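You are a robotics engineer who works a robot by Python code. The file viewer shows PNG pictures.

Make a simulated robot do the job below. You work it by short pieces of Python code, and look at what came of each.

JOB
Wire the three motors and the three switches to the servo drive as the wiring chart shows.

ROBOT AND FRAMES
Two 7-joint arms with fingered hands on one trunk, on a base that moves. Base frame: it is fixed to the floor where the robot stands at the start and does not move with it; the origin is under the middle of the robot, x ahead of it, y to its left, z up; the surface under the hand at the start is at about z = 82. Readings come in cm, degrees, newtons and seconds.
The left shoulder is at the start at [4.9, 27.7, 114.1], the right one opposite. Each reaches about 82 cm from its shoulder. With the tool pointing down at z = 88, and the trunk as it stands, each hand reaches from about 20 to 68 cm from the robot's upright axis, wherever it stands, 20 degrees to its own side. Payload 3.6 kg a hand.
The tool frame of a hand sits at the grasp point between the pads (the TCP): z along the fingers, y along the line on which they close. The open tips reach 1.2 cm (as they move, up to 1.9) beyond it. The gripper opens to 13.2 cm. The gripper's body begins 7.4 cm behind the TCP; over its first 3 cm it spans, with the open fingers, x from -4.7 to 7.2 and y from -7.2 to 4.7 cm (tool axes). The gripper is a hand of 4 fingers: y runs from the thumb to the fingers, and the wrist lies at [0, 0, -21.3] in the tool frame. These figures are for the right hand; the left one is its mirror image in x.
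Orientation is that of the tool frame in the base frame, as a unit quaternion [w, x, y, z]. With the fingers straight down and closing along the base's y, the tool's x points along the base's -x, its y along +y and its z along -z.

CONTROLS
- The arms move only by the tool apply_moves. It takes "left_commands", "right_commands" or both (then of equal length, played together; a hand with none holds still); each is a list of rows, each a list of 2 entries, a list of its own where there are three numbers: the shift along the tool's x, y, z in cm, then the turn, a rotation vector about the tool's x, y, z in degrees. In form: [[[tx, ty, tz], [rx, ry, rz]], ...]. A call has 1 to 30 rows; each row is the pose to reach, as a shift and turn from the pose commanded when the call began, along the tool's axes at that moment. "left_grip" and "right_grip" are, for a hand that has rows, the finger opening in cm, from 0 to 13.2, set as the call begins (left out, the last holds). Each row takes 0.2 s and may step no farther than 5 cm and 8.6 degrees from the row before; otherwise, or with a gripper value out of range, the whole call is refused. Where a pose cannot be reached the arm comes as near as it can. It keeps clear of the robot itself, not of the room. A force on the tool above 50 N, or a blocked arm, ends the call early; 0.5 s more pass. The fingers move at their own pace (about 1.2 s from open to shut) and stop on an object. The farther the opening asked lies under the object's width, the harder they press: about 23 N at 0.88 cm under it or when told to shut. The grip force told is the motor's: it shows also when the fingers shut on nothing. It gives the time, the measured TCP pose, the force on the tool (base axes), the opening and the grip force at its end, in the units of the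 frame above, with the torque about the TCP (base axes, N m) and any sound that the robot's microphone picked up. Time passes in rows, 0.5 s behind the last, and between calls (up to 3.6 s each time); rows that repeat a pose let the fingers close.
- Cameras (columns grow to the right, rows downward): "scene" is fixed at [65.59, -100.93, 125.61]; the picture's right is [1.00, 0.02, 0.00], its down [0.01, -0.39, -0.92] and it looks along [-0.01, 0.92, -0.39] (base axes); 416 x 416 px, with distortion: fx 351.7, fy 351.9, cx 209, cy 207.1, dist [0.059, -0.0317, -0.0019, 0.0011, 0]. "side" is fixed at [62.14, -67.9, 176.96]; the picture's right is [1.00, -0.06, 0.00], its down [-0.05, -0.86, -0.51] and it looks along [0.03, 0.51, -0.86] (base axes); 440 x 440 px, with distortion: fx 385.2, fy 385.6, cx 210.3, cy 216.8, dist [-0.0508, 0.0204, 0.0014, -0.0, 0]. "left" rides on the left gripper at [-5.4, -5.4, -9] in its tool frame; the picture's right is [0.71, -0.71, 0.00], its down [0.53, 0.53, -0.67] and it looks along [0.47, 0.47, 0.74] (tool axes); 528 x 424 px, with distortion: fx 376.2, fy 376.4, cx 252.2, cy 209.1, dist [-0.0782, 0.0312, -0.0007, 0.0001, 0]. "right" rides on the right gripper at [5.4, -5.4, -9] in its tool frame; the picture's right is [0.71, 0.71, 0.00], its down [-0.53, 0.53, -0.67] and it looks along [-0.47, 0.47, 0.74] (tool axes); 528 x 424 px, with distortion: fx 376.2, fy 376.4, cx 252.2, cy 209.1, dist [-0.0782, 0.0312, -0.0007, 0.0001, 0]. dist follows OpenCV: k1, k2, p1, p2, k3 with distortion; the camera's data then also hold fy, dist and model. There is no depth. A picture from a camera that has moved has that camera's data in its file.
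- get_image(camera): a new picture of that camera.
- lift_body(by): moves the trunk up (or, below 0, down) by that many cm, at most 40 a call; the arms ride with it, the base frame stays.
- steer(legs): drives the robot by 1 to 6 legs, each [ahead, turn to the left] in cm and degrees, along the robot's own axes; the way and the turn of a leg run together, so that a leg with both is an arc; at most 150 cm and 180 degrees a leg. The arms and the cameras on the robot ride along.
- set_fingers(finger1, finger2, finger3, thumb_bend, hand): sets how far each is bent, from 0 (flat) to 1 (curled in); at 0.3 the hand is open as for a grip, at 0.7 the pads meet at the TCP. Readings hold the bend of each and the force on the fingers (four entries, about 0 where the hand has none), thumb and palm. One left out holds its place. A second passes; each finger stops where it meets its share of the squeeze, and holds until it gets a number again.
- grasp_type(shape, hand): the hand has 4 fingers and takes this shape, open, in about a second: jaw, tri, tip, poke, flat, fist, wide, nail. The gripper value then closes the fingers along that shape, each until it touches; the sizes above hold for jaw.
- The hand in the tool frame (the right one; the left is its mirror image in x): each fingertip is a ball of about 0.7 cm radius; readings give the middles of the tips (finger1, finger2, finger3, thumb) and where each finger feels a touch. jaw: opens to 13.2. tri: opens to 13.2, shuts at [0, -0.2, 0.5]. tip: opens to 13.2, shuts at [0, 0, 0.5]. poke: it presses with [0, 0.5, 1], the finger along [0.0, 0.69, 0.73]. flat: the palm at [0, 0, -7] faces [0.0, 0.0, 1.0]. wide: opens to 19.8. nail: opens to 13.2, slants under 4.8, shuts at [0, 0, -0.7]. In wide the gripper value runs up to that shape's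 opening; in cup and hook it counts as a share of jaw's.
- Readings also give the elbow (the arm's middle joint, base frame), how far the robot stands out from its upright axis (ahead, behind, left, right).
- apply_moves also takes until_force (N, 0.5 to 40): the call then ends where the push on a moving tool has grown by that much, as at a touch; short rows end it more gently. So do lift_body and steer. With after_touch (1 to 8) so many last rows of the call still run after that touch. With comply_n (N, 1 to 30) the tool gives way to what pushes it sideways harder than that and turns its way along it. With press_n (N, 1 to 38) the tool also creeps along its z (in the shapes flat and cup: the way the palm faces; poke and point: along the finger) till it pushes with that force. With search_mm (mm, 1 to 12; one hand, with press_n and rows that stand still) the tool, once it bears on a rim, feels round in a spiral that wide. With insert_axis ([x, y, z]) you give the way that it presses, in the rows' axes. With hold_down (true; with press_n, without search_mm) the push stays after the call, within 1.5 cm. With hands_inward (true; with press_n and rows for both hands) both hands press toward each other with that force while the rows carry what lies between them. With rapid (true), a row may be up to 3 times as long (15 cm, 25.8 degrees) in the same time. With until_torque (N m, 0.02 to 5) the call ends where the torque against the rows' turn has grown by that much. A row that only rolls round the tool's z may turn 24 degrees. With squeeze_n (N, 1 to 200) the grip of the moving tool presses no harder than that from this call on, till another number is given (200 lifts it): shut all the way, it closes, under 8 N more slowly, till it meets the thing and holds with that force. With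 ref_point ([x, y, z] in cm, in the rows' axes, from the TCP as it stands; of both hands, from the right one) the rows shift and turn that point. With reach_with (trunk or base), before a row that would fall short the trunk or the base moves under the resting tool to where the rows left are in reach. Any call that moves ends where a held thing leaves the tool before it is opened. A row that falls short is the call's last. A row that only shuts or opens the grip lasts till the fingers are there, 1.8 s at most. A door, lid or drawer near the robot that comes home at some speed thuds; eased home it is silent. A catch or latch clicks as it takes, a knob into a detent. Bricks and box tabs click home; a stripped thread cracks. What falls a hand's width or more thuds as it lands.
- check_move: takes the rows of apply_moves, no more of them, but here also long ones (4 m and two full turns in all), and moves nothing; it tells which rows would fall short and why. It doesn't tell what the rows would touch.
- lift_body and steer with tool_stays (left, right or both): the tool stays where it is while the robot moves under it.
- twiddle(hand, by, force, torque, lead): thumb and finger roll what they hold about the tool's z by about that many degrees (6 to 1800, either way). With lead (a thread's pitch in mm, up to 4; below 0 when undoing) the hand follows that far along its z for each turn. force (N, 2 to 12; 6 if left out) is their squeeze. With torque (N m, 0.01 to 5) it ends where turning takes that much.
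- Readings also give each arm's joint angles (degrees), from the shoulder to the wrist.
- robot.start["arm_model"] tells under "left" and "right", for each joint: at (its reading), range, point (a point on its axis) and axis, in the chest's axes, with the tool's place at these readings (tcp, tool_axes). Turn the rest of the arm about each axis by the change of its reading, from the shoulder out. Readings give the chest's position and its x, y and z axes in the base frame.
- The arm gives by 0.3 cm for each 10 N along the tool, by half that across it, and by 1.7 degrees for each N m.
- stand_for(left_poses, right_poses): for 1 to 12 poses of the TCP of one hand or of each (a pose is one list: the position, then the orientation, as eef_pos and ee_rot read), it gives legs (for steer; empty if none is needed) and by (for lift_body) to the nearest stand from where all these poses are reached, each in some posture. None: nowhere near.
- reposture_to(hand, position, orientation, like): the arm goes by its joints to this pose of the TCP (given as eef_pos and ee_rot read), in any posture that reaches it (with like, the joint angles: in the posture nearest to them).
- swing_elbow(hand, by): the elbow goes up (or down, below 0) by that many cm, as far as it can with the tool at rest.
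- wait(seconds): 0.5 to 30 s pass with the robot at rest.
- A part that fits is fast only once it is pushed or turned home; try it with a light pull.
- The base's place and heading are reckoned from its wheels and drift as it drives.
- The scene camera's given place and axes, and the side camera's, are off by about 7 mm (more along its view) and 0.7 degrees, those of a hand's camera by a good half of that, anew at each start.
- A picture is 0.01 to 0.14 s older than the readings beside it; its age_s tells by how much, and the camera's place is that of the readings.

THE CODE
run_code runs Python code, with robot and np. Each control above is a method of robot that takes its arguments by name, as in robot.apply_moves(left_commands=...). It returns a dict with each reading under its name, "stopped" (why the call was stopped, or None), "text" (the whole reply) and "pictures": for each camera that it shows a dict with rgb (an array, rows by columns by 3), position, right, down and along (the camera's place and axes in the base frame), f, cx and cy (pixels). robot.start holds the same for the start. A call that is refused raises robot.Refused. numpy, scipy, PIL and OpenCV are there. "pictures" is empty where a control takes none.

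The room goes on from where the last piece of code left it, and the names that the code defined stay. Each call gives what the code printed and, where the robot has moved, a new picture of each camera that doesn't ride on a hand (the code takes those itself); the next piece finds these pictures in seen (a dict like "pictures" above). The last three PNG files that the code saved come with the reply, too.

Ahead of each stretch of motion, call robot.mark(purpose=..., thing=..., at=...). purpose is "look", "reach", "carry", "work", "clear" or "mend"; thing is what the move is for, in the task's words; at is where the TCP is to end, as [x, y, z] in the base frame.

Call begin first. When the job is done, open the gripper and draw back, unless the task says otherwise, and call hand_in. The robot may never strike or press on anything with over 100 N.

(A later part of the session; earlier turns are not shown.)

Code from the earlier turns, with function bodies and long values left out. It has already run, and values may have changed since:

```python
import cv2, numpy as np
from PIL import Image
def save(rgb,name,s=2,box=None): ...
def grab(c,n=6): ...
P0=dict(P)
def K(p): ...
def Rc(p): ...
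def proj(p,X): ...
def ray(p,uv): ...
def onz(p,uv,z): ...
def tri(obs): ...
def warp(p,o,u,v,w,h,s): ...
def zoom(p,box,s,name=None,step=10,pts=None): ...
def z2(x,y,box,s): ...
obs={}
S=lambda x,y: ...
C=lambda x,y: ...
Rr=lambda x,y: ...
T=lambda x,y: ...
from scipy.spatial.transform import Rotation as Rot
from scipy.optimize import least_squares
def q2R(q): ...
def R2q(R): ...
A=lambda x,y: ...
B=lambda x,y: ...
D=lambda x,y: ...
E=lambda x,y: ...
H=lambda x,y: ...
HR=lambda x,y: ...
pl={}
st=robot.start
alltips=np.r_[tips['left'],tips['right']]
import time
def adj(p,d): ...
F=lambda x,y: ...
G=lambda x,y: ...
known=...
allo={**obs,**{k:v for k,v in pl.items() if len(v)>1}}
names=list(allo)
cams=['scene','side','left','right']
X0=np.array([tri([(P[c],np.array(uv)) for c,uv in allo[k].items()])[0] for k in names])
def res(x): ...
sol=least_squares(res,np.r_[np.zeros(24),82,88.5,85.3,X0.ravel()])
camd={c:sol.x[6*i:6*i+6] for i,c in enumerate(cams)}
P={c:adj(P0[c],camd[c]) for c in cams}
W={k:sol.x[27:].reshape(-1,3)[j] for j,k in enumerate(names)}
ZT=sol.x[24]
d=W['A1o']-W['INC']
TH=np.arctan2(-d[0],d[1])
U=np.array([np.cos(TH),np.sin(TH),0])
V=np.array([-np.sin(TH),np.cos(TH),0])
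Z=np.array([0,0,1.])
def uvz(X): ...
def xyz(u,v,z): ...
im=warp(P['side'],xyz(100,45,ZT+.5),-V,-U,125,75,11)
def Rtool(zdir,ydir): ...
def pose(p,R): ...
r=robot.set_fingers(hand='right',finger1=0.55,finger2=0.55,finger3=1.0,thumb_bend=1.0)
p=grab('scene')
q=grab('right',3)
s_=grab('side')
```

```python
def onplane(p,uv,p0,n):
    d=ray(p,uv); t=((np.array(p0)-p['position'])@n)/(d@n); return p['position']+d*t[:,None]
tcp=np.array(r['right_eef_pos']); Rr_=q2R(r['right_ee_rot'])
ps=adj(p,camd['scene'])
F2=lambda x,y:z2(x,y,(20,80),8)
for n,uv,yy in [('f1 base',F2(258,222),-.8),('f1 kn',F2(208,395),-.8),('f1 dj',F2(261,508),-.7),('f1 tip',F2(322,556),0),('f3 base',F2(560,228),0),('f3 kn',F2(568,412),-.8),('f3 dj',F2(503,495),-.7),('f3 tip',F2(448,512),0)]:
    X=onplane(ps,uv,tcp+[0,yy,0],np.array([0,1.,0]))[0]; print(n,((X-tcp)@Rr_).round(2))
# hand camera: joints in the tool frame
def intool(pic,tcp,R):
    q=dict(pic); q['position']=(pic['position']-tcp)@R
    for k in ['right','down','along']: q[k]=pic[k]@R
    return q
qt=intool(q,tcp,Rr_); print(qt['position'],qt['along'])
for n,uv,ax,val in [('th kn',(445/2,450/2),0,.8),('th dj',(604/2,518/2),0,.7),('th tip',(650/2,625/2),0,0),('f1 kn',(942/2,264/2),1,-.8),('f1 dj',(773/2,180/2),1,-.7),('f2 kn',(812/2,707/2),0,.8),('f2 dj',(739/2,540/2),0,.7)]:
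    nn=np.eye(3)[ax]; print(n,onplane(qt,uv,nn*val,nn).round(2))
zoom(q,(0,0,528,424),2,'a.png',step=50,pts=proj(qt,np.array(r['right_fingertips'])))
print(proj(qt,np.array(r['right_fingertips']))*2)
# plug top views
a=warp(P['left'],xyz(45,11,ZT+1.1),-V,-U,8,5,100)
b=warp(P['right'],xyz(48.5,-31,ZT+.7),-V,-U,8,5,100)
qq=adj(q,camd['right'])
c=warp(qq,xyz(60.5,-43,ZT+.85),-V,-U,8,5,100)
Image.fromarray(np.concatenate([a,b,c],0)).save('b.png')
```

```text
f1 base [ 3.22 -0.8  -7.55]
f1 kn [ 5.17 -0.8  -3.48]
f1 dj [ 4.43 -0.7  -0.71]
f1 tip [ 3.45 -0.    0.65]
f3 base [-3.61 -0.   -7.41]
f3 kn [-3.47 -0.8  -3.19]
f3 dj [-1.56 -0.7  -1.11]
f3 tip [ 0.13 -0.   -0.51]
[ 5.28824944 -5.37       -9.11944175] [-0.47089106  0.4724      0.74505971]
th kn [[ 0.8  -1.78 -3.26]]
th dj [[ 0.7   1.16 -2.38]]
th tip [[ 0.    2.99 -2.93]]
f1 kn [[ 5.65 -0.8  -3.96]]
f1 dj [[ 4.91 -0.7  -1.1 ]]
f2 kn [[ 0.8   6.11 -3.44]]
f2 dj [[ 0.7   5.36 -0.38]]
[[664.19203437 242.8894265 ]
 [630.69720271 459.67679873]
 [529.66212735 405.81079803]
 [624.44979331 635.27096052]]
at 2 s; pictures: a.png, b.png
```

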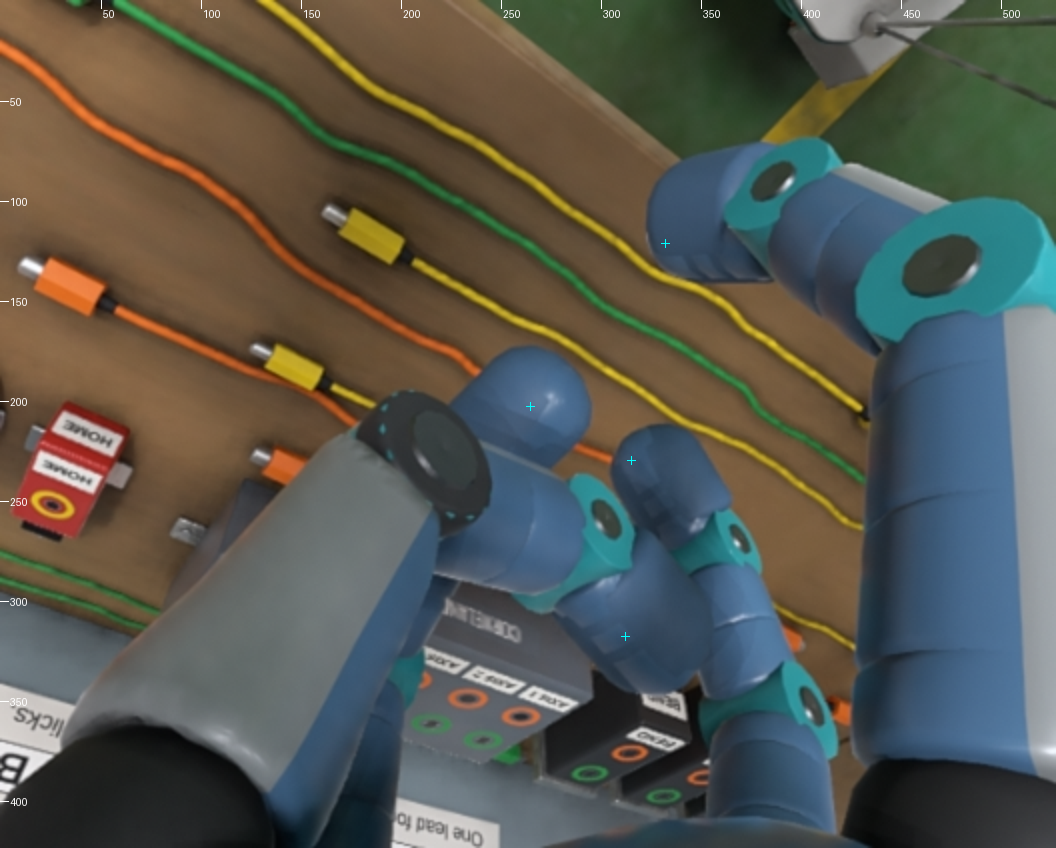

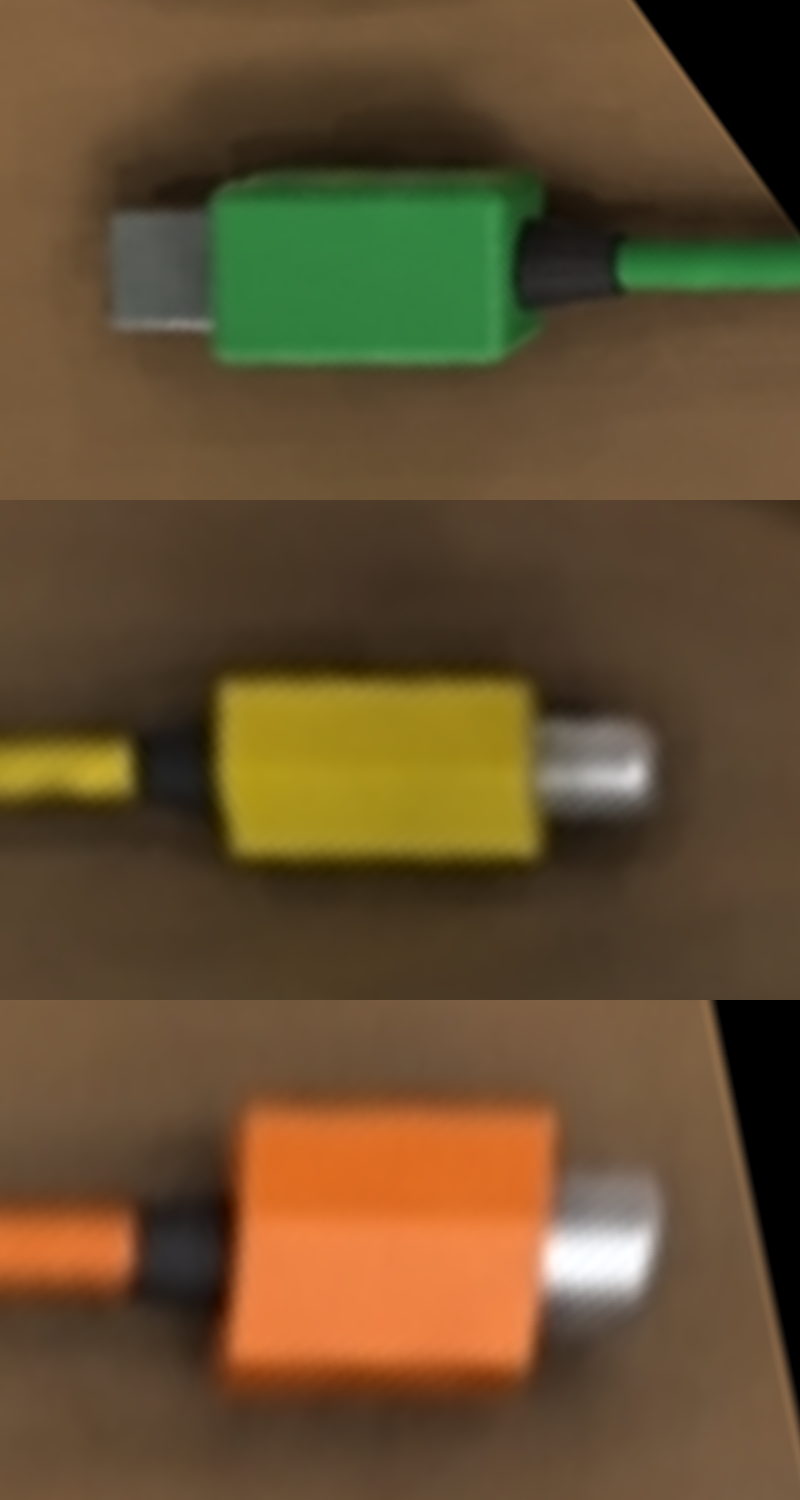

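```python
AM=robot.start['arm_model']
def rotm(ax,a):
    x,y,z=ax; c,s=np.cos(a),np.sin(a); C=1-c
    return np.array([[c+x*x*C,x*y*C-z*s,x*z*C+y*s],[y*x*C+z*s,c+y*y*C,y*z*C-x*s],[z*x*C-y*s,z*y*C+x*s,c+z*z*C]])
ARM={h:dict(at=np.array(m['at']),rng=np.array(m['range']),pt=np.array(m['point']),ax=np.array(m['axis'])/np.linalg.norm(m['axis'],axis=1,keepdims=True),tcp=np.array(m['tcp']),R=np.array(m['tool_axes']).T) for h,m in AM.items()}
def fk(h,q):
    m=ARM[h]; R=np.eye(3); t=np.zeros(3); pts=[];axs=[]
    for i in range(7):
        pts.append(R@m['pt'][i]+t); axs.append(R@m['ax'][i])
        Ri=rotm(m['ax'][i],np.radians(q[i]-m['at'][i])); t=t+R@(m['pt'][i]-Ri@m['pt'][i]); R=R@Ri
    return R@m['tcp']+t,R@m['R'],np.array(pts),np.array(axs)
CH0=np.array(st['chest position'])-[0.17,-0.15,0]; CR0=np.array(st['chest axes']).T
for h in ARM:
    p_,R_,pts,_=fk(h,st[h+'_joint angles']); print(h,CR0@p_+st['chest position'],st[h+'_eef_pos'],CR0@pts[3]+st['chest position'],st[h+'_elbow'])
    p_,R_,pts,_=fk(h,st[h+'_joint angles']); print(CR0.T@p_+st['chest position'])
def Rz(a): return rotm([0,0,1],np.radians(a))
def chest(base,dz=0):   # base=(u,v,phi) in bench terms
    Rb=Rz(base[2]+np.degrees(TH)); return xyz(base[0],base[1],dz)+Rb@CH0,Rb@CR0
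def logR(R):
    v=np.array([R[2,1]-R[1,2],R[0,2]-R[2,0],R[1,0]-R[0,1]])/2; s=np.linalg.norm(v); c=(np.trace(R)-1)/2
    if s<1e-6: return v if c>0 else Rot.from_matrix(R).as_rotvec()
    return v/s*np.arctan2(s,c)
def ik(h,p,R,q0,ch,it=60,mid=0.02):
    p=ch[1].T@(p-ch[0]); R=ch[1].T@R; q=np.array(q0,float); lo,hi=ARM[h]['rng'].T; md=(lo+hi)/2; hw=(hi-lo)/2
    for k in range(it):
        pp,RR,pts,axs=fk(h,q); e=np.r_[p-pp,20*logR(R@RR.T)]
        J=np.r_[np.cross(axs,pp-pts).T,20*axs.T]
        Ji=J.T@np.linalg.inv(J@J.T+2*np.eye(6)); dq=Ji@e
        if k<it-8: dq+=(np.eye(7)-Ji@J)@(-mid*10*((q-md)/hw)**5)
        n=np.abs(dq).max()
        if n>.35: dq*=.35/n
        q=np.clip(q+np.degrees(dq),lo+2,hi-2)
        if n<2e-3 and np.linalg.norm(e)<.05: break
    pp,RR,pts,axs=fk(h,q); e=np.linalg.norm(np.r_[p-pp,20*logR(R@RR.T)])
    return q,e,pts@ch[1].T+ch[0]
```

```text
left [40.12821433 11.52677014 99.11802505] [40.32, 11.64, 98.88] [ 33.69782399  39.50613517 116.66585419] [33.71, 39.42, 116.49]
[ 41.03720645  11.52677014 102.2132621 ]
right [ 37.56111966 -30.17979665 108.94805115] [37.73, -30.21, 108.76] [ 23.04407471 -52.69685677 119.26938803] [23.27, -52.77, 119.42]
[ 37.71365151 -30.17979665 111.81395847]
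at 2 s; pictures: none, as the robot has not moved
```

```python
def dR_of(h,pair):
    sx=1 if h=='right' else -1
    return (np.array([sx,1,0.]) if pair=='12' else np.array([-sx,-1,0.]))/np.sqrt(2)
def gripframe(h,pair,b,d=1.55):
    # returns origin and axes (a,s,n) of the pinch in the tool frame
    dR=dR_of(h,pair); b=np.radians(b); z=np.array([0,0,1.])
    a=np.cos(b)*z-np.sin(b)*dR; n=-(np.cos(b)*dR+np.sin(b)*z)
    return d*dR+0.6*z,np.c_[a,np.cross(n,a),n]
def toolpose(G,pc,a,n):
    a=np.array(a,float);a/=np.linalg.norm(a); n=np.array(n,float); n=n-a*(a@n); n/=np.linalg.norm(n)
    R=np.c_[a,np.cross(n,a),n]@G[1].T
    return np.array(pc)-R@G[0],R
rng=np.random.default_rng(0)
SEEDS={h:[np.array(s,float) for s in ([[60,40,-40,80,-80,70,j] for j in(-120,0,120)]+[[60,40,-40,80,0,60,j] for j in(-120,0,120)]+[[60,20,0,70,80,60,j] for j in(-120,0,120)]+[[50,20,0,70,0,-40,j] for j in(-120,0,120)])] for h in ARM}
def margin(h,q):
    lo,hi=ARM[h]['rng'].T; return np.minimum(q-lo,hi-q).min()
def solve_all(h,p,R,ch,seeds=None):
    out=[]
    sh=ch[0]+ch[1]@ARM[h]['pt'][1]
    if np.linalg.norm(p-21.3*R[:,2]-sh)>61.5: return out
    for s in (seeds if seeds is not None else SEEDS[h]):
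        q,e,pts=ik(h,p,R,s,ch,it=40)
        if e<.15 and not any(np.abs(q-o[0]).max()<25 for o in out): out.append((q,pts))
    return out
PL={k:uvz(W[k]) for k in W if k in pl}; PL['G2L']=np.array([87.78,-3.49,82.73])
SK={k:uvz(W[k]) for k in obs}
t0=time.time()
def show(base,keys,b=40):
    ch=chest(base)
    for k in keys:
        line=k+': '
        for h in ['left','right']:
            for pair in ['12','3t']:
                G=gripframe(h,pair,b); p_,R_=toolpose(G,xyz(*PL[k]),V if k[2]=='L' else -V,Z)
                sol_=solve_all(h,p_,R_,ch)
                if sol_:
                    q,pts=max(sol_,key=lambda o:margin(h,o[0])); line+='\n    %s %s q=%s elb=%s'%(h,pair,q.round(0),uvz(pts[3]).round(0))
        print(line)
np.set_printoptions(suppress=True,linewidth=200)
show((8,-17,0),['Y1L','Y1R','G1L','G1R','Y2L','Y2R','O3L','O3R','O2L','O2R'])
print(time.time()-t0)
```

```text
Y1L: 
    left 12 q=[ 106.   10. -115.  104.  -73.   93. -121.] elb=[ 43.   2. 119.]
    left 3t q=[ 106.   10. -116.  104.  -73.   92.   59.] elb=[ 43.   2. 119.]
    right 12 q=[  98.   16. -109.  106.   13.  -17.  -51.] elb=[ 44. -40. 115.]
    right 3t q=[ 57.  16. -71. 106.  52. -48.  51.] elb=[ 38. -46.  96.]
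Y1R: 
    right 12 q=[  90.   65. -123.  130. -116.   98. -137.] elb=[ 35. -66. 118.]
    right 3t q=[  87.   67. -119.  130.   63. -101. -138.] elb=[ 35. -67. 117.]
G1L: 
    left 12 q=[ 102.   26. -120.  111.  -85.   93. -127.] elb=[ 44.  11. 119.]
    left 3t q=[ 102.   26. -119.  111.  -85.   93.   53.] elb=[ 44.  12. 119.]
    right 12 q=[  87.    4.  -94.   81.   71.  -20. -119.] elb=[ 42. -35. 108.]
    right 3t q=[  84.    4.  -91.   81. -109.   23. -123.] elb=[ 42. -36. 107.]
G1R: 
    left 12 q=[ 93. -20. -96.  44. -64.  20.  22.] elb=[ 35. -10. 108.]
    left 3t q=[ 91. -20. -93.  44. 110. -22.  24.] elb=[ 35. -10. 107.]
    right 12 q=[  97.   46. -123.  120. -100.   94. -131.] elb=[ 41. -56. 119.]
    right 3t q=[  95.   47. -121.  121.   79.  -97. -131.] elb=[ 41. -57. 118.]
Y2L: 
    left 12 q=[  94.   55. -122.  115. -108.   94. -143.] elb=[ 39.  27. 119.]
    left 3t q=[  92.   57. -119.  115.   71.  -97. -144.] elb=[ 39.  28. 118.]
Y2R: 
    left 12 q=[  64.   12.  -70.   87. -111.   42.   35.] elb=[40.  9. 99.]
    left 3t q=[ 70.  14. -77.  87.  73. -35.  39.] elb=[ 41.   9. 102.]
    right 12 q=[ 103.   16. -117.   95.  -80.   95. -134.] elb=[ 43. -40. 118.]
    right 3t q=[ 103.   16. -118.   95.  -79.   95.   46.] elb=[ 43. -40. 118.]
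O3L: 
    left 12 q=[ 51.  -3.  32.  64. -69. -90. -65.] elb=[36.  7. 93.]
    left 3t q=[  83.   44. -105.   64. -114.   91.   -2.] elb=[ 41.  23. 112.]
O3R: 
    left 12 q=[ 86.   2. -96.  28. -23.  46. -33.] elb=[ 42.   1. 107.]
    left 3t q=[  90.    1. -112.   28.   -2.   45.  140.] elb=[ 42.   0. 108.]
O2L: 
    left 12 q=[  96.   29. -118.   77.  -94.   94. -160.] elb=[ 44.  14. 116.]
    left 3t q=[  93.   30. -114.   77.  -97.   97.   20.] elb=[ 44.  15. 115.]
O2R: 
    right 12 q=[  96.   31. -118.   79.  -95.   94. -159.] elb=[ 44. -49. 116.]
    right 3t q=[  93.   32. -114.   79.  -98.   97.   21.] elb=[ 44. -49. 115.]
4.693228244781494
at 2 s; pictures: none, as the robot has not moved
```

```python
from scipy.spatial.transform import Slerp
def dirv(deg): return np.cos(np.radians(deg))*U+np.sin(np.radians(deg))*V
def interp(poses,dp=2.5,da=6.):
    out=[]
    for (p0,R0),(p1,R1) in zip(poses[:-1],poses[1:]):
        w=logR(R0.T@R1); n=max(1,int(np.ceil(max(np.linalg.norm(p1-p0)/dp,np.degrees(np.linalg.norm(w))/da))))
        for i in range(1,n+1): out.append((p0+(p1-p0)*i/n,R0@Rot.from_rotvec(w*i/n).as_matrix()))
    return out
def track(h,poses,q0,ch):
    q=np.array(q0,float); log=[]
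    for p_,R_ in poses:
        q,e,pts=ik(h,p_,R_,q,ch,it=14,mid=.01); log.append((q.copy(),e,pts))
    return log
CAM={'right':np.array([5.4,-5.4,-9]),'left':np.array([-5.4,-5.4,-9])}
base=(13,-12,0); ch=chest(base)
for h,k,sk,adir,ndir in [('left','O3L','RINGo',80,180),('right','O3R','A2o',-72,210),('left','Y1L','INC',90,140),('right','Y1R','DOOR',-90,170),('left','O1L','BENDo',85,170),('right','O1R','A1o',-95,215)]:
    for pair in ['12','3t']:
        G=gripframe(h,pair,40)
        pick=toolpose(G,xyz(*PL[k]),dirv(adir),Z); ins=toolpose(G,xyz(*SK[sk])+2*Z,-Z,dirv(ndir))
        up=lambda P_,z:(P_[0]+z*Z,P_[1])
        path=interp([up(pick,10),pick,up(pick,12),up(ins,6),ins])
        print(h,k,sk,pair,'cam at pick',uvz(pick[0]+pick[1]@CAM[h]).round(0),'at ins',uvz(ins[0]+ins[1]@CAM[h]).round(0))
        for q0,_ in solve_all(h,*up(pick,10),ch):
            lg=track(h,path,q0,ch); Q=np.array([l[0] for l in lg])
            print('    ',Q[3].round(0),'->',Q[-1].round(0),'err %.1f'%max(l[1] for l in lg),'margin %.0f'%min(margin(h,q) for q in Q),'step %.0f'%np.abs(np.diff(Q,axis=0)).max(),'elb',uvz(lg[3][2][3]).round(0),uvz(lg[-1][2][3]).round(0))
```

```text
left O3L RINGo 12 cam at pick [56. 23. 90.] at ins [66. 18. 97.]
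     [  88.   49. -110.   90.   64.  -93.   10.] -> [ 67.  75. -74. 102.  55. -48. 103.] err 0.0 margin 16 step 7 elb [ 46.  30. 115.] [ 35.  42. 114.]
     [ 38. -15.  24.  89. 111.  90. 101.] -> [106. -11. 129. 101. 133.  63. 139.] err 0.0 margin 5 step 5 elb [35.  7. 89.] [ 46.   1. 116.]
     [ 36. -11.  19.  88. -65. -93. -77.] -> [ 80. -20.  93. 102. -35. -80. -20.] err 0.0 margin 3 step 4 elb [35.  9. 88.] [ 43.   1. 104.]
left O3L RINGo 3t cam at pick [71. 21. 90.] at ins [66. 33. 97.]
     [  90.   48. -115.   90. -114.   90.   12.] -> [  71.   76.  -80.  102. -125.   46.  105.] err 0.0 margin 18 step 8 elb [ 46.  29. 116.] [ 35.  42. 115.]
     [ 38. -14.  24.  89. 112.  90. -79.] -> [ 97. -17. 116. 102. 137.  70. -33.] err 0.0 margin 6 step 4 elb [35.  8. 88.] [ 45.   1. 111.]
     [ 37. -12.  21.  89. -66. -92. 102.] -> [102. -14. 123. 101. -45. -66. 143.] err 0.0 margin 6 step 5 elb [35.  9. 88.] [ 45.   1. 113.]
right O3R A2o 12 cam at pick [ 55. -27.  90.] at ins [63. -7. 97.]
     [ 101.   17. -120.   78.  -95.   90. -163.] -> [  94.   30.  -94.   85. -120.   45.  -72.] err 0.0 margin 4 step 9 elb [ 49. -35. 117.] [ 49. -43. 116.]
     [  99.   18. -116.   78.   81.  -93.   17.] -> [ 84.  29. -80.  85.  54. -53. 100.] err 0.0 margin 17 step 7 elb [ 49. -36. 116.] [ 49. -44. 111.]
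right O3R A2o 3t cam at pick [ 69. -23.  90.] at ins [ 71. -20.  97.]
     [ 101.   17. -119.   78.  -96.   91.   17.] -> [  92.   30.  -92.   85. -121.   46.  106.] err 0.0 margin 19 step 9 elb [ 49. -36. 117.] [ 49. -43. 115.]
     [ 100.   17. -118.   78.   83.  -91. -163.] -> [ 87.  30. -85.  85.  56. -51. -77.] err 0.0 margin 4 step 8 elb [ 49. -36. 117.] [ 49. -44. 113.]
left Y1L INC 12 cam at pick [31. -8. 90.] at ins [ 63. -31.  97.]
     [ 111.   -1. -114.  101.  -64.   89. -116.] -> [ 98.   0. -94.  47. -98.  39. -98.] err 0.0 margin 18 step 6 elb [ 45.   1. 119.] [ 46.   3. 114.]
left Y1L INC 3t cam at pick [46. -8. 90.] at ins [ 73. -20.  97.]
     [ 113.   -2. -115.  101.  -62.   87.   63.] -> [ 98.   0. -95.  47. -97.  39.  82.] err 0.0 margin 21 step 6 elb [ 45.   0. 120.] [ 46.   3. 114.]
     [ 107.    1. -111.  101.  113.  -93. -114.] -> [  93.    0.  -84.   47.   72.  -44. -100.] err 0.0 margin 15 step 6 elb [ 46.   2. 118.] [ 47.   4. 112.]
right Y1R DOOR 12 cam at pick [ 31. -55.  90.] at ins [ 67. -51.  94.]
right Y1R DOOR 3t cam at pick [ 47. -55.  90.] at ins [ 65. -66.  94.]
     [ -64.  145.   29.  132. -117.   79.   46.] -> [ -64.  145.   32.   85. -121.   11.  135.] err 9.6 margin 2 step 12 elb [ 34. -61. 126.] [ 34. -60. 126.]
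left O1L BENDo 12 cam at pick [44. -9. 90.] at ins [65.  1. 97.]
     [ 106.    1. -116.   76.  -75.   97. -143.] -> [  85.   56.  -91.  103. -130.   53.  -60.] err 0.0 margin 11 step 6 elb [ 46.   3. 117.] [ 44.  33. 116.]
left O1L BENDo 3t cam at pick [ 60. -10.  90.] at ins [67. 16. 97.]
     [ 108.   -0. -119.   76.  -71.   95.   36.] -> [  82.   56.  -87.  103. -131.   55.  118.] err 0.0 margin 15 step 6 elb [ 46.   2. 118.] [ 44.  33. 115.]
     [ 103.    2. -114.   76.  102. -100. -143.] -> [ 81.  56. -85. 103.  49. -56. -63.] err 0.0 margin 9 step 6 elb [ 47.   4. 116.] [ 44.  33. 114.]
right O1R A1o 12 cam at pick [ 40. -55.  90.] at ins [63. -3. 97.]
     [  88.   74. -121.  120. -118.   95. -149.] -> [  93.   22.  -91.   76. -116.   44.  -81.] err 0.0 margin 10 step 4 elb [ 37. -64. 119.] [ 49. -39. 115.]
     [ 20. -15.  31. 119. 113.  92.  90.] -> [ 59. -21.  32.  86. 149.  89. 170.] err 28.0 margin 2 step 11 elb [ 27. -33.  84.] [ 40. -26.  97.]
     [ 19. -13.  29. 119. -65. -94. -89.] -> [ 56.  -3. -25.  75.  18. -79.  56.] err 16.6 margin 2 step 11 elb [ 27. -34.  84.] [ 42. -32.  95.]
     [  76.   77. -105.  121.   58. -102.   27.] -> [ 86.  22. -80.  76.  58. -51.  94.] err 0.0 margin 6 step 5 elb [ 35. -66. 116.] [ 49. -40. 111.]
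right O1R A1o 3t cam at pick [ 55. -56.  90.] at ins [ 72. -15.  97.]
     [  81.   76. -111.  121. -120.   99.   29.] -> [  92.   22.  -90.   76. -117.   45.   98.] err 0.0 margin 7 step 4 elb [ 36. -65. 117.] [ 49. -39. 114.]
     [ 20. -15.  30. 119. 113.  93. -90.] -> [ 51. -21.   8.  77. 162.  83.  29.] err 16.7 margin 2 step 11 elb [ 27. -33.  84.] [ 38. -26.  94.]
     [  85.   75. -118.  120.   61.  -96. -150.] -> [ 89.  22. -84.  76.  60. -48. -84.] err 0.0 margin 9 step 4 elb [ 37. -64. 118.] [ 49. -39. 113.]
     [ 20. -14.  30. 119. -66. -93.  90.] -> [ 59. -21.  32.  86. -31. -89. 170.] err 28.0 margin 2 step 10 elb [ 27. -33.  84.] [ 40. -26.  97.]
at 2 s; pictures: none, as the robot has not moved
```

```python
# wall plane from chart corners
for n,a_,b_ in [('chart tl',T(921,31),T(884,198)),('tr',T(1205,500),T(1179,216)),('br',T(1039,742),T(1087,686)),('bl',T(854,326),T(855,500))]:
    X,res_=tri([(P['side'],np.array(a_)),(P['scene'],np.array(b_))]); print(n,uvz(X).round(2),res_)
print('cam body',(onplane(ps,z2(62,283,(0,0),3),tcp+[0,-5.8,0],np.array([0,1.,0]))[0]-tcp)@Rr_)
for n,uv in [('flange bend tl',S(368,312)),('tr',S(392,307)),('bl',S(403,408)),('br',S(424,403)),('bend top fl',S(130,362)),('bend top fr',S(157,453))]:
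    print(n,uvz(onz(P['side'],uv,89.0)).round(1))
print('shaft',uvz(onz(P['side'],S(452,400),85.5)).round(1))
for n,uv in [('home top fl',B(697,146)),('bl',B(872,109)),('br',B(893,190)),('fr',B(715,228))]:
    print(n,uvz(onz(P['side'],uv,85.8)).round(1))
print('plunger',uvz(onz(P['side'],B(952,150),84.2)).round(1))
FB=np.array([0.3,0.55,0.7,0.8,1.0])
FK_=np.array([[6.3,-4.0,7.0,-1.2,7.3,.5],[5.4,-3.5,4.5,-.8,3.18,.62],[4.3,-3.1,2.3,-.6,.7,.5],[3.47,-3.1,1.5,-1.2,-.44,-.76],[1.8,-3.3,-1.0,-2.7,-2.24,-3.45]])
def handspheres(h,bends):
    sx=1 if h=='right' else -1; out=[]
    for nm,d,b in zip(['f1','f2','f3','th'],[(sx,0),(0,1),(-sx,0),(0,-1)],bends):
        v=[np.interp(b,FB,FK_[:,i]) for i in range(6)]; J=np.array([[3.6,-7.45],v[0:2],v[2:4],v[4:6]]); rr=[1.0,.9,.78,.7]
        for i in range(3):
            for t in ([0,.33,.66] if i<2 else [0,.5,1]):
                c=J[i]*(1-t)+J[i+1]*t; out.append((nm+('tip' if(i==2 and t==1) else ''),[d[0]*c[0],d[1]*c[0],c[1]],rr[i]*(1-t)+rr[i+1]*t))
    for a in range(0,360,30):
        c,s=np.cos(np.radians(a)),np.sin(np.radians(a))
        out+= [('palm',[3.7*c,3.7*s,-8.4],1.0),('palm',[3.5*c,3.5*s,-10.3],1.0),('palm',[2.6*c,2.6*s,-13],1.0)]
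    out+=[('wrist',[0,0,-16],3.6),('wrist',[0,0,-21.3],4.8),('cam',[sx*5.8,-5.8,-9.6],1.7),('cam',[sx*4.3,-4.3,-10.2],.7)]
    return [o[0] for o in out],np.array([o[1] for o in out]),np.array([o[2] for o in out])
BOX={'table':([34.5,-72,78],[93,140,ZT]),'wall':([93,-72,70],[99,140,140]),'drive':([67.5,-33.1,80],[82.6,-2.4,88.82])}
for k in ['RING','LIFT','BEND']:
    v=SK[k+'g'][1]; BOX[k]=([68.3,v-2.8,80],[81.3,v+2.8,88.82]); BOX[k+'fl']=([81,v-3.2,80],[82.4,v+3.2,89.3]); BOX[k+'sh']=([82,v-.6,84.8],[84.6,v+.6,86.2])
for k in ['HOME','LIMIT','DOOR']:
    v=SK[k][1]; BOX[k]=([67.6,v-2.3,80],[76.2,v+2.3,85.8]); BOX[k+'pl']=([76,v-1.5,80],[79.8,v+1.5,85.3])
def boxdist(X,bx):
    lo,hi=np.array(bx[0]),np.array(bx[1]); d=np.maximum(lo-X,X-hi)
    return np.linalg.norm(np.maximum(d,0),axis=1)+np.minimum(d.max(1),0)
def clear(h,poses,bends,lim=1.2):
    nm,C_,r_=handspheres(h,bends); best={}
    for p_,R_ in poses:
        X=uvz(C_@R_.T+p_)
        for k,bx in BOX.items():
            d=boxdist(X,bx)-r_
            for i in np.where(d<lim)[0]: best[(nm[i],k)]=min(best.get((nm[i],k),9),round(float(d[i]),2))
    return dict(sorted(best.items(),key=lambda kv:kv[1]))
base=(13,-12,55); ch=chest(base)
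for b in (45,50):
  for yaw in (0,4):
    G=gripframe('right','3t',b); pick=toolpose(G,xyz(87.85,-3.9,ZT+.75),dirv(90-yaw),Z)
    print(b,yaw,'cam',uvz(pick[0]+pick[1]@CAM['right']).round(1),clear('right',[pick],[1,.8,.595,.595]))
    ins=toolpose(G,xyz(*SK['A3g'])+1.9*Z,-Z,V); print('   ins',clear('right',[ins],[1,.8,.61,.61],2.5))
for nm,pair,pk,adir,sk,nd in [('G2L','3t',(87.85,-3.9),90,'A3g',90),('G3L','3t',(87.85,5.6),90,'A2g',90),('G2R','12',(87.7,-62),-90,'LIFTg',-90),('G3R','12',(87.7,-50),-90,'RINGg',-90)]:
    G=gripframe('right',pair,47); pick=toolpose(G,xyz(*pk,ZT+.75),dirv(adir),Z); ins=toolpose(G,xyz(*SK[sk])+1.9*Z,-Z,dirv(nd))
    path=interp([up(pick,12),pick,up(pick,14),up(ins,6),ins]); print(nm)
    for q0,_ in solve_all('right',*up(pick,12),ch):
        lg=track('right',path,q0,ch); Q=np.array([l[0] for l in lg])
        print('    ',Q[4].round(0),'->',Q[-1].round(0),'err %.1f'%max(l[1] for l in lg),'margin %.0f'%min(margin('right',q) for q in Q),'step %.0f'%np.abs(np.diff(Q,axis=0)).max(),'elb',uvz(lg[4][2][3]).round(0),uvz(lg[-1][2][3]).round(0))
```

```text
chart tl [ 92.85   6.14 122.49] [array([-0.4,  0.1]), array([ 0.3, -0. ])]
tr [ 93.1  -42.95 122.51] [array([0.1, 0. ]), array([-0.1,  0.1])]
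br [ 93.11 -43.06  89.44] [array([0.4, 0.1]), array([-0.4,  0. ])]
bl [92.92  6.63 89.53] [array([0., 0.]), array([0., 0.])]
cam body [  6.03809236  -5.8        -10.37574904]
flange bend tl [[81.4 10.5 89. ]]
tr [[82.8 10.5 89. ]]
bl [[81.4  3.4 89. ]]
br [[82.5  3.5 89. ]]
bend top fl [[68.3  9.6 89. ]]
bend top fr [[68.3  3.1 89. ]]
shaft [[85.3  6.6 85.5]]
home top fl [[ 67.7 -41.1  85.8]]
bl [[ 76.2 -41.1  85.8]]
br [[ 75.9 -45.2  85.8]]
fr [[ 67.5 -45.2  85.8]]
plunger [[ 79.7 -43.3  84.2]]
45 0 cam [80.2 -9.6 90.8] {('f3tip', 'table'): -0.06, ('thtip', 'table'): -0.06, ('f3', 'table'): 0.02, ('th', 'table'): 0.02, ('wrist', 'wall'): 0.35, ('palm', 'wall'): 0.58, ('f3', 'wall'): 0.66, ('cam', 'drive'): 0.67, ('th', 'drive'): 0.76, ('palm', 'drive'): 0.88}
   ins {('f2', 'drive'): 0.55, ('f3tip', 'drive'): 1.22, ('thtip', 'drive'): 1.22, ('f2tip', 'drive'): 1.29, ('f1', 'drive'): 1.77, ('f3', 'drive'): 2.0, ('th', 'drive'): 2.0}
45 4 cam [79.8 -9.  90.8] {('f3tip', 'table'): -0.06, ('thtip', 'table'): -0.06, ('f3', 'table'): 0.02, ('th', 'table'): 0.02, ('th', 'drive'): 0.48, ('palm', 'drive'): 0.53, ('cam', 'drive'): 0.67, ('palm', 'wall'): 0.91, ('f3', 'wall'): 0.97}
   ins {('f2', 'drive'): 0.55, ('f3tip', 'drive'): 1.22, ('thtip', 'drive'): 1.22, ('f2tip', 'drive'): 1.29, ('f1', 'drive'): 1.77, ('f3', 'drive'): 2.0, ('th', 'drive'): 2.0}
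50 0 cam [80.2 -8.9 91.2] {('f3tip', 'table'): -0.05, ('thtip', 'table'): -0.05, ('f3', 'table'): 0.1, ('th', 'table'): 0.1, ('wrist', 'wall'): 0.35, ('palm', 'wall'): 0.58, ('f3', 'wall'): 0.66, ('th', 'drive'): 0.76, ('palm', 'drive'): 1.14, ('cam', 'drive'): 1.17}
   ins {('f2', 'drive'): 0.28, ('f2tip', 'drive'): 1.13, ('f3tip', 'drive'): 1.22, ('thtip', 'drive'): 1.22, ('f1', 'drive'): 1.35, ('f3', 'drive'): 1.98, ('th', 'drive'): 1.98}
50 4 cam [79.9 -8.3 91.2] {('f3tip', 'table'): -0.05, ('thtip', 'table'): -0.05, ('f3', 'table'): 0.1, ('th', 'table'): 0.1, ('th', 'drive'): 0.49, ('palm', 'wall'): 0.85, ('palm', 'drive'): 0.87, ('f3', 'wall'): 0.96, ('cam', 'drive'): 1.17}
   ins {('f2', 'drive'): 0.28, ('f2tip', 'drive'): 1.13, ('f3tip', 'drive'): 1.22, ('thtip', 'drive'): 1.22, ('f1', 'drive'): 1.35, ('f3', 'drive'): 1.98, ('th', 'drive'): 1.98}
G2L
     [ 48.  89. -77.  73. -23.  38. 145.] -> [ 112.   58. -145.   85.  -61.   81.  170.] err 16.6 margin 2 step 15 elb [ 68. -34. 114.] [ 65. -13. 126.]
     [-64. 145.   7.  68.  59.  50. 100.] -> [-64. 145.  11.  82. -44.  70. 170.] err 16.3 margin 2 step 9 elb [ 65. -24. 126.] [ 65. -24. 126.]
     [ 15.  69.  -7.  71. 103. -60. -10.] -> [  86.   74. -109.   83.   96. -105.   31.] err 0.3 margin 2 step 11 elb [ 65. -36. 102.] [ 69. -22. 119.]
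     [ 85.  32. 133.  72. 120.  92.  96.] -> [ 80.  -4.  98.  83.  61.  84. 128.] err 0.0 margin 14 step 4 elb [ 64.  -6. 112.] [ 50.   4. 105.]
G3L
     [  70.   77. -100.   65.  -16.   34.  147.] -> [ 110.   49. -145.   76.  -52.   82.  170.] err 16.2 margin 2 step 12 elb [ 70. -26. 114.] [ 63.  -9. 125.]
     [  76.   76. -111.   65.   -5.   33.  140.] -> [ 110.   49. -145.   76.  -52.   82.  170.] err 16.2 margin 2 step 11 elb [ 70. -25. 115.] [ 63.  -9. 125.]
     [ 38.  69. -38.  64. 112. -50.  -7.] -> [  88.   64. -111.   73.  100. -105.   30.] err 0.1 margin 2 step 8 elb [ 68. -29. 105.] [ 69. -17. 118.]
     [ 85.  23. 129.  64. 127.  86. 109.] -> [ 81.  -4.  98.  73.  60.  90. 136.] err 0.0 margin 18 step 5 elb [ 61.  -3. 110.] [ 50.   4. 106.]
     [  63.   16.   89.   65.  -13. -100.  -50.] -> [  78.   -4.   92.   73. -116.  -93.  -46.] err 0.0 margin 2 step 9 elb [ 59.  -5. 100.] [ 50.   3. 104.]
     [ 30.  51.   0.  63.  79. -70.  -5.] -> [  88.   64. -111.   73.   99. -105.   30.] err 0.1 margin 2 step 9 elb [ 65. -26.  97.] [ 69. -17. 118.]
G2R
     [  4. 101. -69.  53. -83.  57. 157.] -> [-64. 145.  30.  78.  46.  25. 116.] err 11.5 margin 2 step 9 elb [ 64. -42. 116.] [ 65. -23. 126.]
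     [ 35.  52. 109.  54. 102.  66.  95.] -> [ 99.   6. 131.  86. 129.  86. 108.] err 0.0 margin 16 step 4 elb [ 66. -29.  99.] [ 52.   4. 115.]
     [ 24.  50.  94.  54. -59. -76. -81.] -> [ 94.   2. 121.  86. -43. -92. -67.] err 0.0 margin 21 step 5 elb [ 64. -32.  96.] [ 51.   4. 112.]
     [-22.  72.  27.  52.  33. -87. -37.] -> [ 35.  62. -24.  86.  84. -53.  23.] err 0.0 margin 6 step 14 elb [ 59. -47. 104.] [ 67. -27. 102.]
G3R
     [  3. 101. -48.  69. -99.  75. 170.] -> [-64. 145.  36.  68.  45.  25. 125.] err 23.6 margin 2 step 8 elb [ 64. -42. 116.] [ 64. -23. 126.]
     [ 49.  37. 103.  70.  95.  69.  96.] -> [ 96.   3. 127.  68. 132.  75. 124.] err 0.0 margin 20 step 4 elb [ 65. -18.  98.] [ 51.   4. 113.]
     [ 43.  36.  96.  70. -77. -76. -82.] -> [ 88.  -1. 110.  68. -36. -82. -49.] err 0.0 margin 22 step 5 elb [ 64. -20.  96.] [ 50.   4. 109.]
     [-18.  90.  -8.  68.  63. -87. -10.] -> [-64. 145.  60.  73. 162. -17. -15.] err 27.1 margin 2 step 14 elb [ 63. -45. 112.] [ 64. -22. 127.]
at 2 s; pictures: none, as the robot has not moved
```

```python
def evalpath(h,path,ch,tag=''):
    outs=[]
    for q0,_ in solve_all(h,*path[0],ch):
        lg=track(h,path,q0,ch); Q=np.array([l[0] for l in lg]); E=uvz(np.array([l[2][3] for l in lg]))
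        err=max(l[1] for l in lg); mg=min(margin(h,q) for q in Q)
        if err<.3:
            i=int(np.argmin([p_[0][2] for p_ in path]))
            print('   ',tag,Q[0].round(0),Q[i].round(0),'->',Q[-1].round(0),'margin %.0f'%mg,'step %.0f'%np.abs(np.diff(Q,axis=0)).max(),'elb',E[i].round(0),E[-1].round(0)); outs.append(lg)
    return outs
for base in [(15.5,-24,-25),(15,-24,-33),(14,-22,-42),(14,-28,-42)]:
    ch=chest(base); print(base,'trunk reach',base[0]+10.5*np.cos(np.radians(base[2]))+17*abs(np.sin(np.radians(base[2]))),'shoulder',uvz(ch[0]+ch[1]@ARM['left']['pt'][1]).round(1))
    for nm,pair,pk,adir,sk,nd in [('G2L','12',(87.85,-3.9),88,'A3g',90),('G3L','12',(87.85,5.6),88,'A2g',90)]:
        G=gripframe('left',pair,47); pick=toolpose(G,xyz(*pk,ZT+.75),dirv(adir),Z); ins=toolpose(G,xyz(*SK[sk])+1.9*Z,-Z,dirv(nd))
        evalpath('left',interp([up(pick,12),pick,up(pick,14),up(ins,6),ins]),ch,nm)
```

```text
(15.5, -24, -25) trunk reach 32.200742213476715 shoulder [ 31.4  -0.8 114.2]
    G2L [ 80.   7.  72.  38.  82.  95. 129.] [ 75.  11.  77.  22.  80.  88. 144.] -> [101.  12. 135.  84. 110. 101.  83.] margin 12 step 7 elb [ 59. -12. 105.] [ 59. -16. 117.]
    G2L [ 77.   8.  61.  38. -88. -98. -51.] [ 73.  12.  65.  21. -88. -91. -36.] -> [  98.   10.  131.   84.  -66. -104.  -96.] margin 9 step 8 elb [ 60. -11. 105.] [ 59. -16. 115.]
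    G2L [  85.   43.  -88.   38.   68. -105.  -13.] [ 77.  31. -90.  21.  68. -94. -15.] -> [ 44.  74. -45.  84. 123. -56. -18.] margin 9 step 8 elb [ 61.  -7. 107.] [ 56.  19. 108.]
    G3L [  84.   58.  -94.   51. -108.   99.  168.] [  75.   50.  -95.   42. -108.   90.  169.] -> [ 71.  86. -92.  83. -23.  48. 136.] margin 2 step 7 elb [ 62.   2. 110.] [ 56.  19. 117.]
    G3L [ 76.   9.  73.  51.  84.  88. 116.] [ 70.  10.  79.  42.  83.  81. 127.] -> [ 99.  20. 136.  83. 105. 102.  79.] margin 11 step 3 elb [ 59. -11. 102.] [ 61. -12. 117.]
    G3L [ 72.  11.  64.  51. -87. -92. -65.] [ 66.  11.  68.  42. -87. -85. -53.] -> [  97.   18.  133.   83.  -72. -104. -101.] margin 8 step 4 elb [ 58. -10. 101.] [ 60. -12. 116.]
    G3L [  82.   58.  -89.   51.   68. -101.  -13.] [ 74.  50. -92.  42.  69. -92. -11.] -> [ 39.  79. -43.  83. 130. -58. -26.] margin 13 step 6 elb [ 62.   3. 110.] [ 54.  21. 109.]
(15, -24, -33) trunk reach 33.064904558682414 shoulder [ 34.   -3.2 114.2]
    G2L [ 76.   7.  77.  57.  79.  90. 118.] [ 70.   7.  83.  49.  79.  83. 129.] -> [101.  23. 137.  91. 104.  99.  76.] margin 10 step 3 elb [ 58. -19. 102.] [ 62. -17. 119.]
    G2L [ 73.   7.  71.  57. -95. -94. -62.] [ 67.   7.  75.  49. -94. -87. -51.] -> [  99.   21.  135.   91.  -73. -102. -104.] margin 11 step 4 elb [ 58. -18. 101.] [ 62. -18. 118.]
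    G2L [  85.   61.  -96.   57.   77. -103.   -3.] [ 76.  53. -99.  49.  78. -94.  -1.] -> [ 37.  90. -51.  92. 140. -46. -27.] margin 10 step 7 elb [ 65.  -3. 111.] [ 57.  18. 113.]
    G3L [ 72.  12.  78.  65.  83.  84. 107.] [ 66.  11.  84.  58.  84.  77. 117.] -> [100.  31. 138.  89.  98. 100.  71.] margin 9 step 3 elb [ 59. -16. 100.] [ 63. -13. 119.]
    G3L [ 68.  13.  72.  65. -91. -89. -73.] [ 62.  12.  76.  58. -89. -82. -63.] -> [  99.   29.  136.   89.  -79. -102. -108.] margin 11 step 4 elb [ 59. -15.  99.] [ 63. -14. 118.]
    G3L [  64.   71.  -63.   65.   56. -110.  -12.] [ 62.  66. -77.  58.  62. -97.  -6.] -> [ 34.  96. -54.  89. 151. -49. -40.] margin 5 step 8 elb [ 64.   6. 109.] [ 55.  20. 116.]
    G3L [  78.   74.  -89.   65.   71. -101.   -8.] [ 70.  66. -93.  58.  72. -91.  -4.] -> [ 35.  96. -56.  89. 152. -48. -40.] margin 10 step 8 elb [ 64.   5. 112.] [ 55.  20. 116.]
(14, -22, -42) trunk reach 33.178240975613235 shoulder [ 36.   -4.4 114.2]
    G2L [ 74.  10.  82.  67.  77.  88. 113.] [ 68.   9.  88.  60.  79.  81. 123.] -> [103.  34. 139.  96.  99.  96.  70.] margin 8 step 3 elb [ 59. -22. 101.] [ 64. -17. 121.]
    G2L [ 71.  11.  77.  67. -98. -91. -68.] [ 65.  10.  82.  60. -95. -84. -57.] -> [ 101.   32.  137.   96.  -78.  -99. -109.] margin 10 step 3 elb [ 59. -21. 100.] [ 64. -18. 120.]
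    G3L [ 70.  17.  83.  73.  83.  82. 102.] [ 63.  15.  89.  67.  85.  75. 112.] -> [102.  44. 140.  94.  92.  95.  66.] margin 7 step 3 elb [ 60. -18.  99.] [ 65. -12. 122.]
    G3L [ 66.  18.  78.  73. -92. -86. -78.] [ 59.  15.  83.  67. -89. -80. -69.] -> [ 100.   42.  138.   94.  -85.  -98. -113.] margin 9 step 4 elb [ 60. -17.  98.] [ 65. -13. 121.]
(14, -28, -42) trunk reach 33.178240975613235 shoulder [ 36.  -10.4 114.2]
    G2L [ 71.  14.  83.  72.  81.  84. 106.] [ 65.  12.  89.  66.  82.  77. 116.] -> [102.  45. 140.  93.  91.  95.  66.] margin 7 step 3 elb [ 60. -26. 100.] [ 66. -18. 122.]
    G2L [ 68.  15.  78.  72. -95. -88. -75.] [ 61.  13.  82.  66. -92. -81. -65.] -> [ 100.   43.  138.   93.  -86.  -98. -114.] margin 9 step 4 elb [ 59. -25.  98.] [ 66. -19. 121.]
    G3L [67. 23. 85. 74. 87. 79. 96.] [ 60.  20.  91.  68.  89.  73. 106.] -> [101.  54. 141.  88.  84.  94.  65.] margin 6 step 4 elb [ 61. -21.  99.] [ 66. -13. 122.]
    G3L [ 62.  23.  78.  74. -87. -85. -84.] [ 55.  20.  83.  68. -84. -78. -74.] -> [  99.   52.  140.   88.  -93.  -97. -116.] margin 7 step 4 elb [ 61. -20.  97.] [ 66. -14. 121.]
at 2 s; pictures: none, as the robot has not moved
```

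```python
ORG=np.zeros(3)
def setbench(th,org):
    global TH,U,V,ORG
    TH=th; U=np.array([np.cos(TH),np.sin(TH),0]);V=np.array([-np.sin(TH),np.cos(TH),0]); ORG=np.array(org,float)
def uvz(X): X=np.array(X)-ORG; return np.stack([X@U,X@V,X@Z],-1)
def xyz(u,v,z): return u*U+v*V+z*Z+ORG
TH0=TH
# fixed cameras expressed in bench terms
def tobench(p):
    q=dict(p); M=np.array([U,V,Z]); q['position']=uvz(p['position'])
    for k in ['right','down','along']: q[k]=M@p[k]
    return q
FIX={c:tobench(P[c]) for c in ['scene','side']}
def fixed(c,n=4):
    q=dict(FIX[c]); q['rgb']=grab(c,n)['rgb']; return q
ST=r
def basepose(r=None):
    r=r or ST; x,y,hd=r['robot x, y, heading']; a=uvz([x,y,0]); return np.array([a[0],a[1],hd-np.degrees(TH)])
def simlegs(b,legs,n=12):
    b=np.array(b,float); tr=[]
    for L,a in legs:
        for i in range(n):
            m=np.radians(b[2]+a/n/2); b=b+[L/n*np.cos(m),L/n*np.sin(m),a/n]; tr.append(b.copy())
    return np.array(tr)
def trunkreach(tr): return (tr[:,0]+10.5*np.cos(np.radians(tr[:,2]))+17*np.abs(np.sin(np.radians(tr[:,2])))).max()
b0=basepose(); goal=np.array([15,-24,-30.])
f=lambda x:simlegs(b0,[[0,x[0]],[x[1],0],[12,x[2]]])[-1]-goal
x=least_squares(f,[-55,17,35]).x; legs=[[0,round(x[0],1)],[round(x[1],1),0],[12,round(x[2],1)]]
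print(b0,legs,trunkreach(simlegs(b0,legs)))
robot.mark(purpose='reach',thing='green lead behind the drive',at=[60,-25,99])
ST=robot.steer(legs=legs); print(ST['text']); print(basepose())
zoom(fixed('scene'),(0,60,208,416),3.4,'a.png',step=20)
```

```text
[ 0.14339655 -0.1756059  -9.34189091] [[0, np.float64(-56.1)], [np.float64(16.6), 0], [12, np.float64(35.4)]] 32.585602643068626
t: 8.3
left_eef_pos: [60.2, -24.42, 98.78]
left_ee_rot: [-0.001, 0.185, 0.983, 0.0]
left_contact_force: [-0.2, -0.5, -0.7]
left_torque: [-0.03, -0.03, 0.0]
left_width: 13.18
left_finger_force: 0.1
left_shape: jaw
left_bend: [0.3, 0.3, 0.3, 0.3]
left_finger forces: [0.0, 0.0, 0.0, 0.1, 0.0, 0.0]
left_fingertips: [[-7.31, 0.04, 0.51], [0.02, 7.3, 0.53], [7.35, 0.0, 0.58], [-0.03, -7.37, 0.54]]
left_joint angles: [87.2, 45.2, -63.9, 109.8, -83.5, 96.8, -7.1]
left_elbow: [64.18, 4.09, 116.28]
right_eef_pos: [42.62, -62.33, 108.95]
right_ee_rot: [-0.002, 0.186, 0.983, 0.0]
right_contact_force: [0.4, 0.3, 0.5]
right_torque: [-0.03, 0.02, 0.0]
right_width: 4.48
right_finger_force: 0.1
right_shape: fingers
right_bend: [0.54, 0.54, 0.9, 1.0]
right_finger forces: [0.0, 0.1, 0.0, 0.0, 0.0, 0.0]
right_fingertips: [[3.17, 0.03, 0.62], [0.04, 3.18, 0.64], [1.34, 0.07, -2.4], [0.06, 2.41, -3.84]]
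right_joint angles: [78.4, 75.7, -42.0, 116.1, -70.0, 110.6, 153.1]
right_elbow: [20.81, -77.98, 119.33]
trunk travel left (down, up): [-40.0, 27.6]
robot x, y, heading: [18.77, -20.79, -21.3]
stands out: [48.3, 25.9, 45.6, 59.7]
chest position: [19.38, -20.92, 112.31]
chest axes: [[0.9305, -0.3643, -0.0389], [0.3645, 0.9312, 0.0], [0.0362, -0.0142, 0.9992]]
[ 15.14631607 -23.56111436 -30.64189091]
at 8 s; pictures: scene, side, a.png
```

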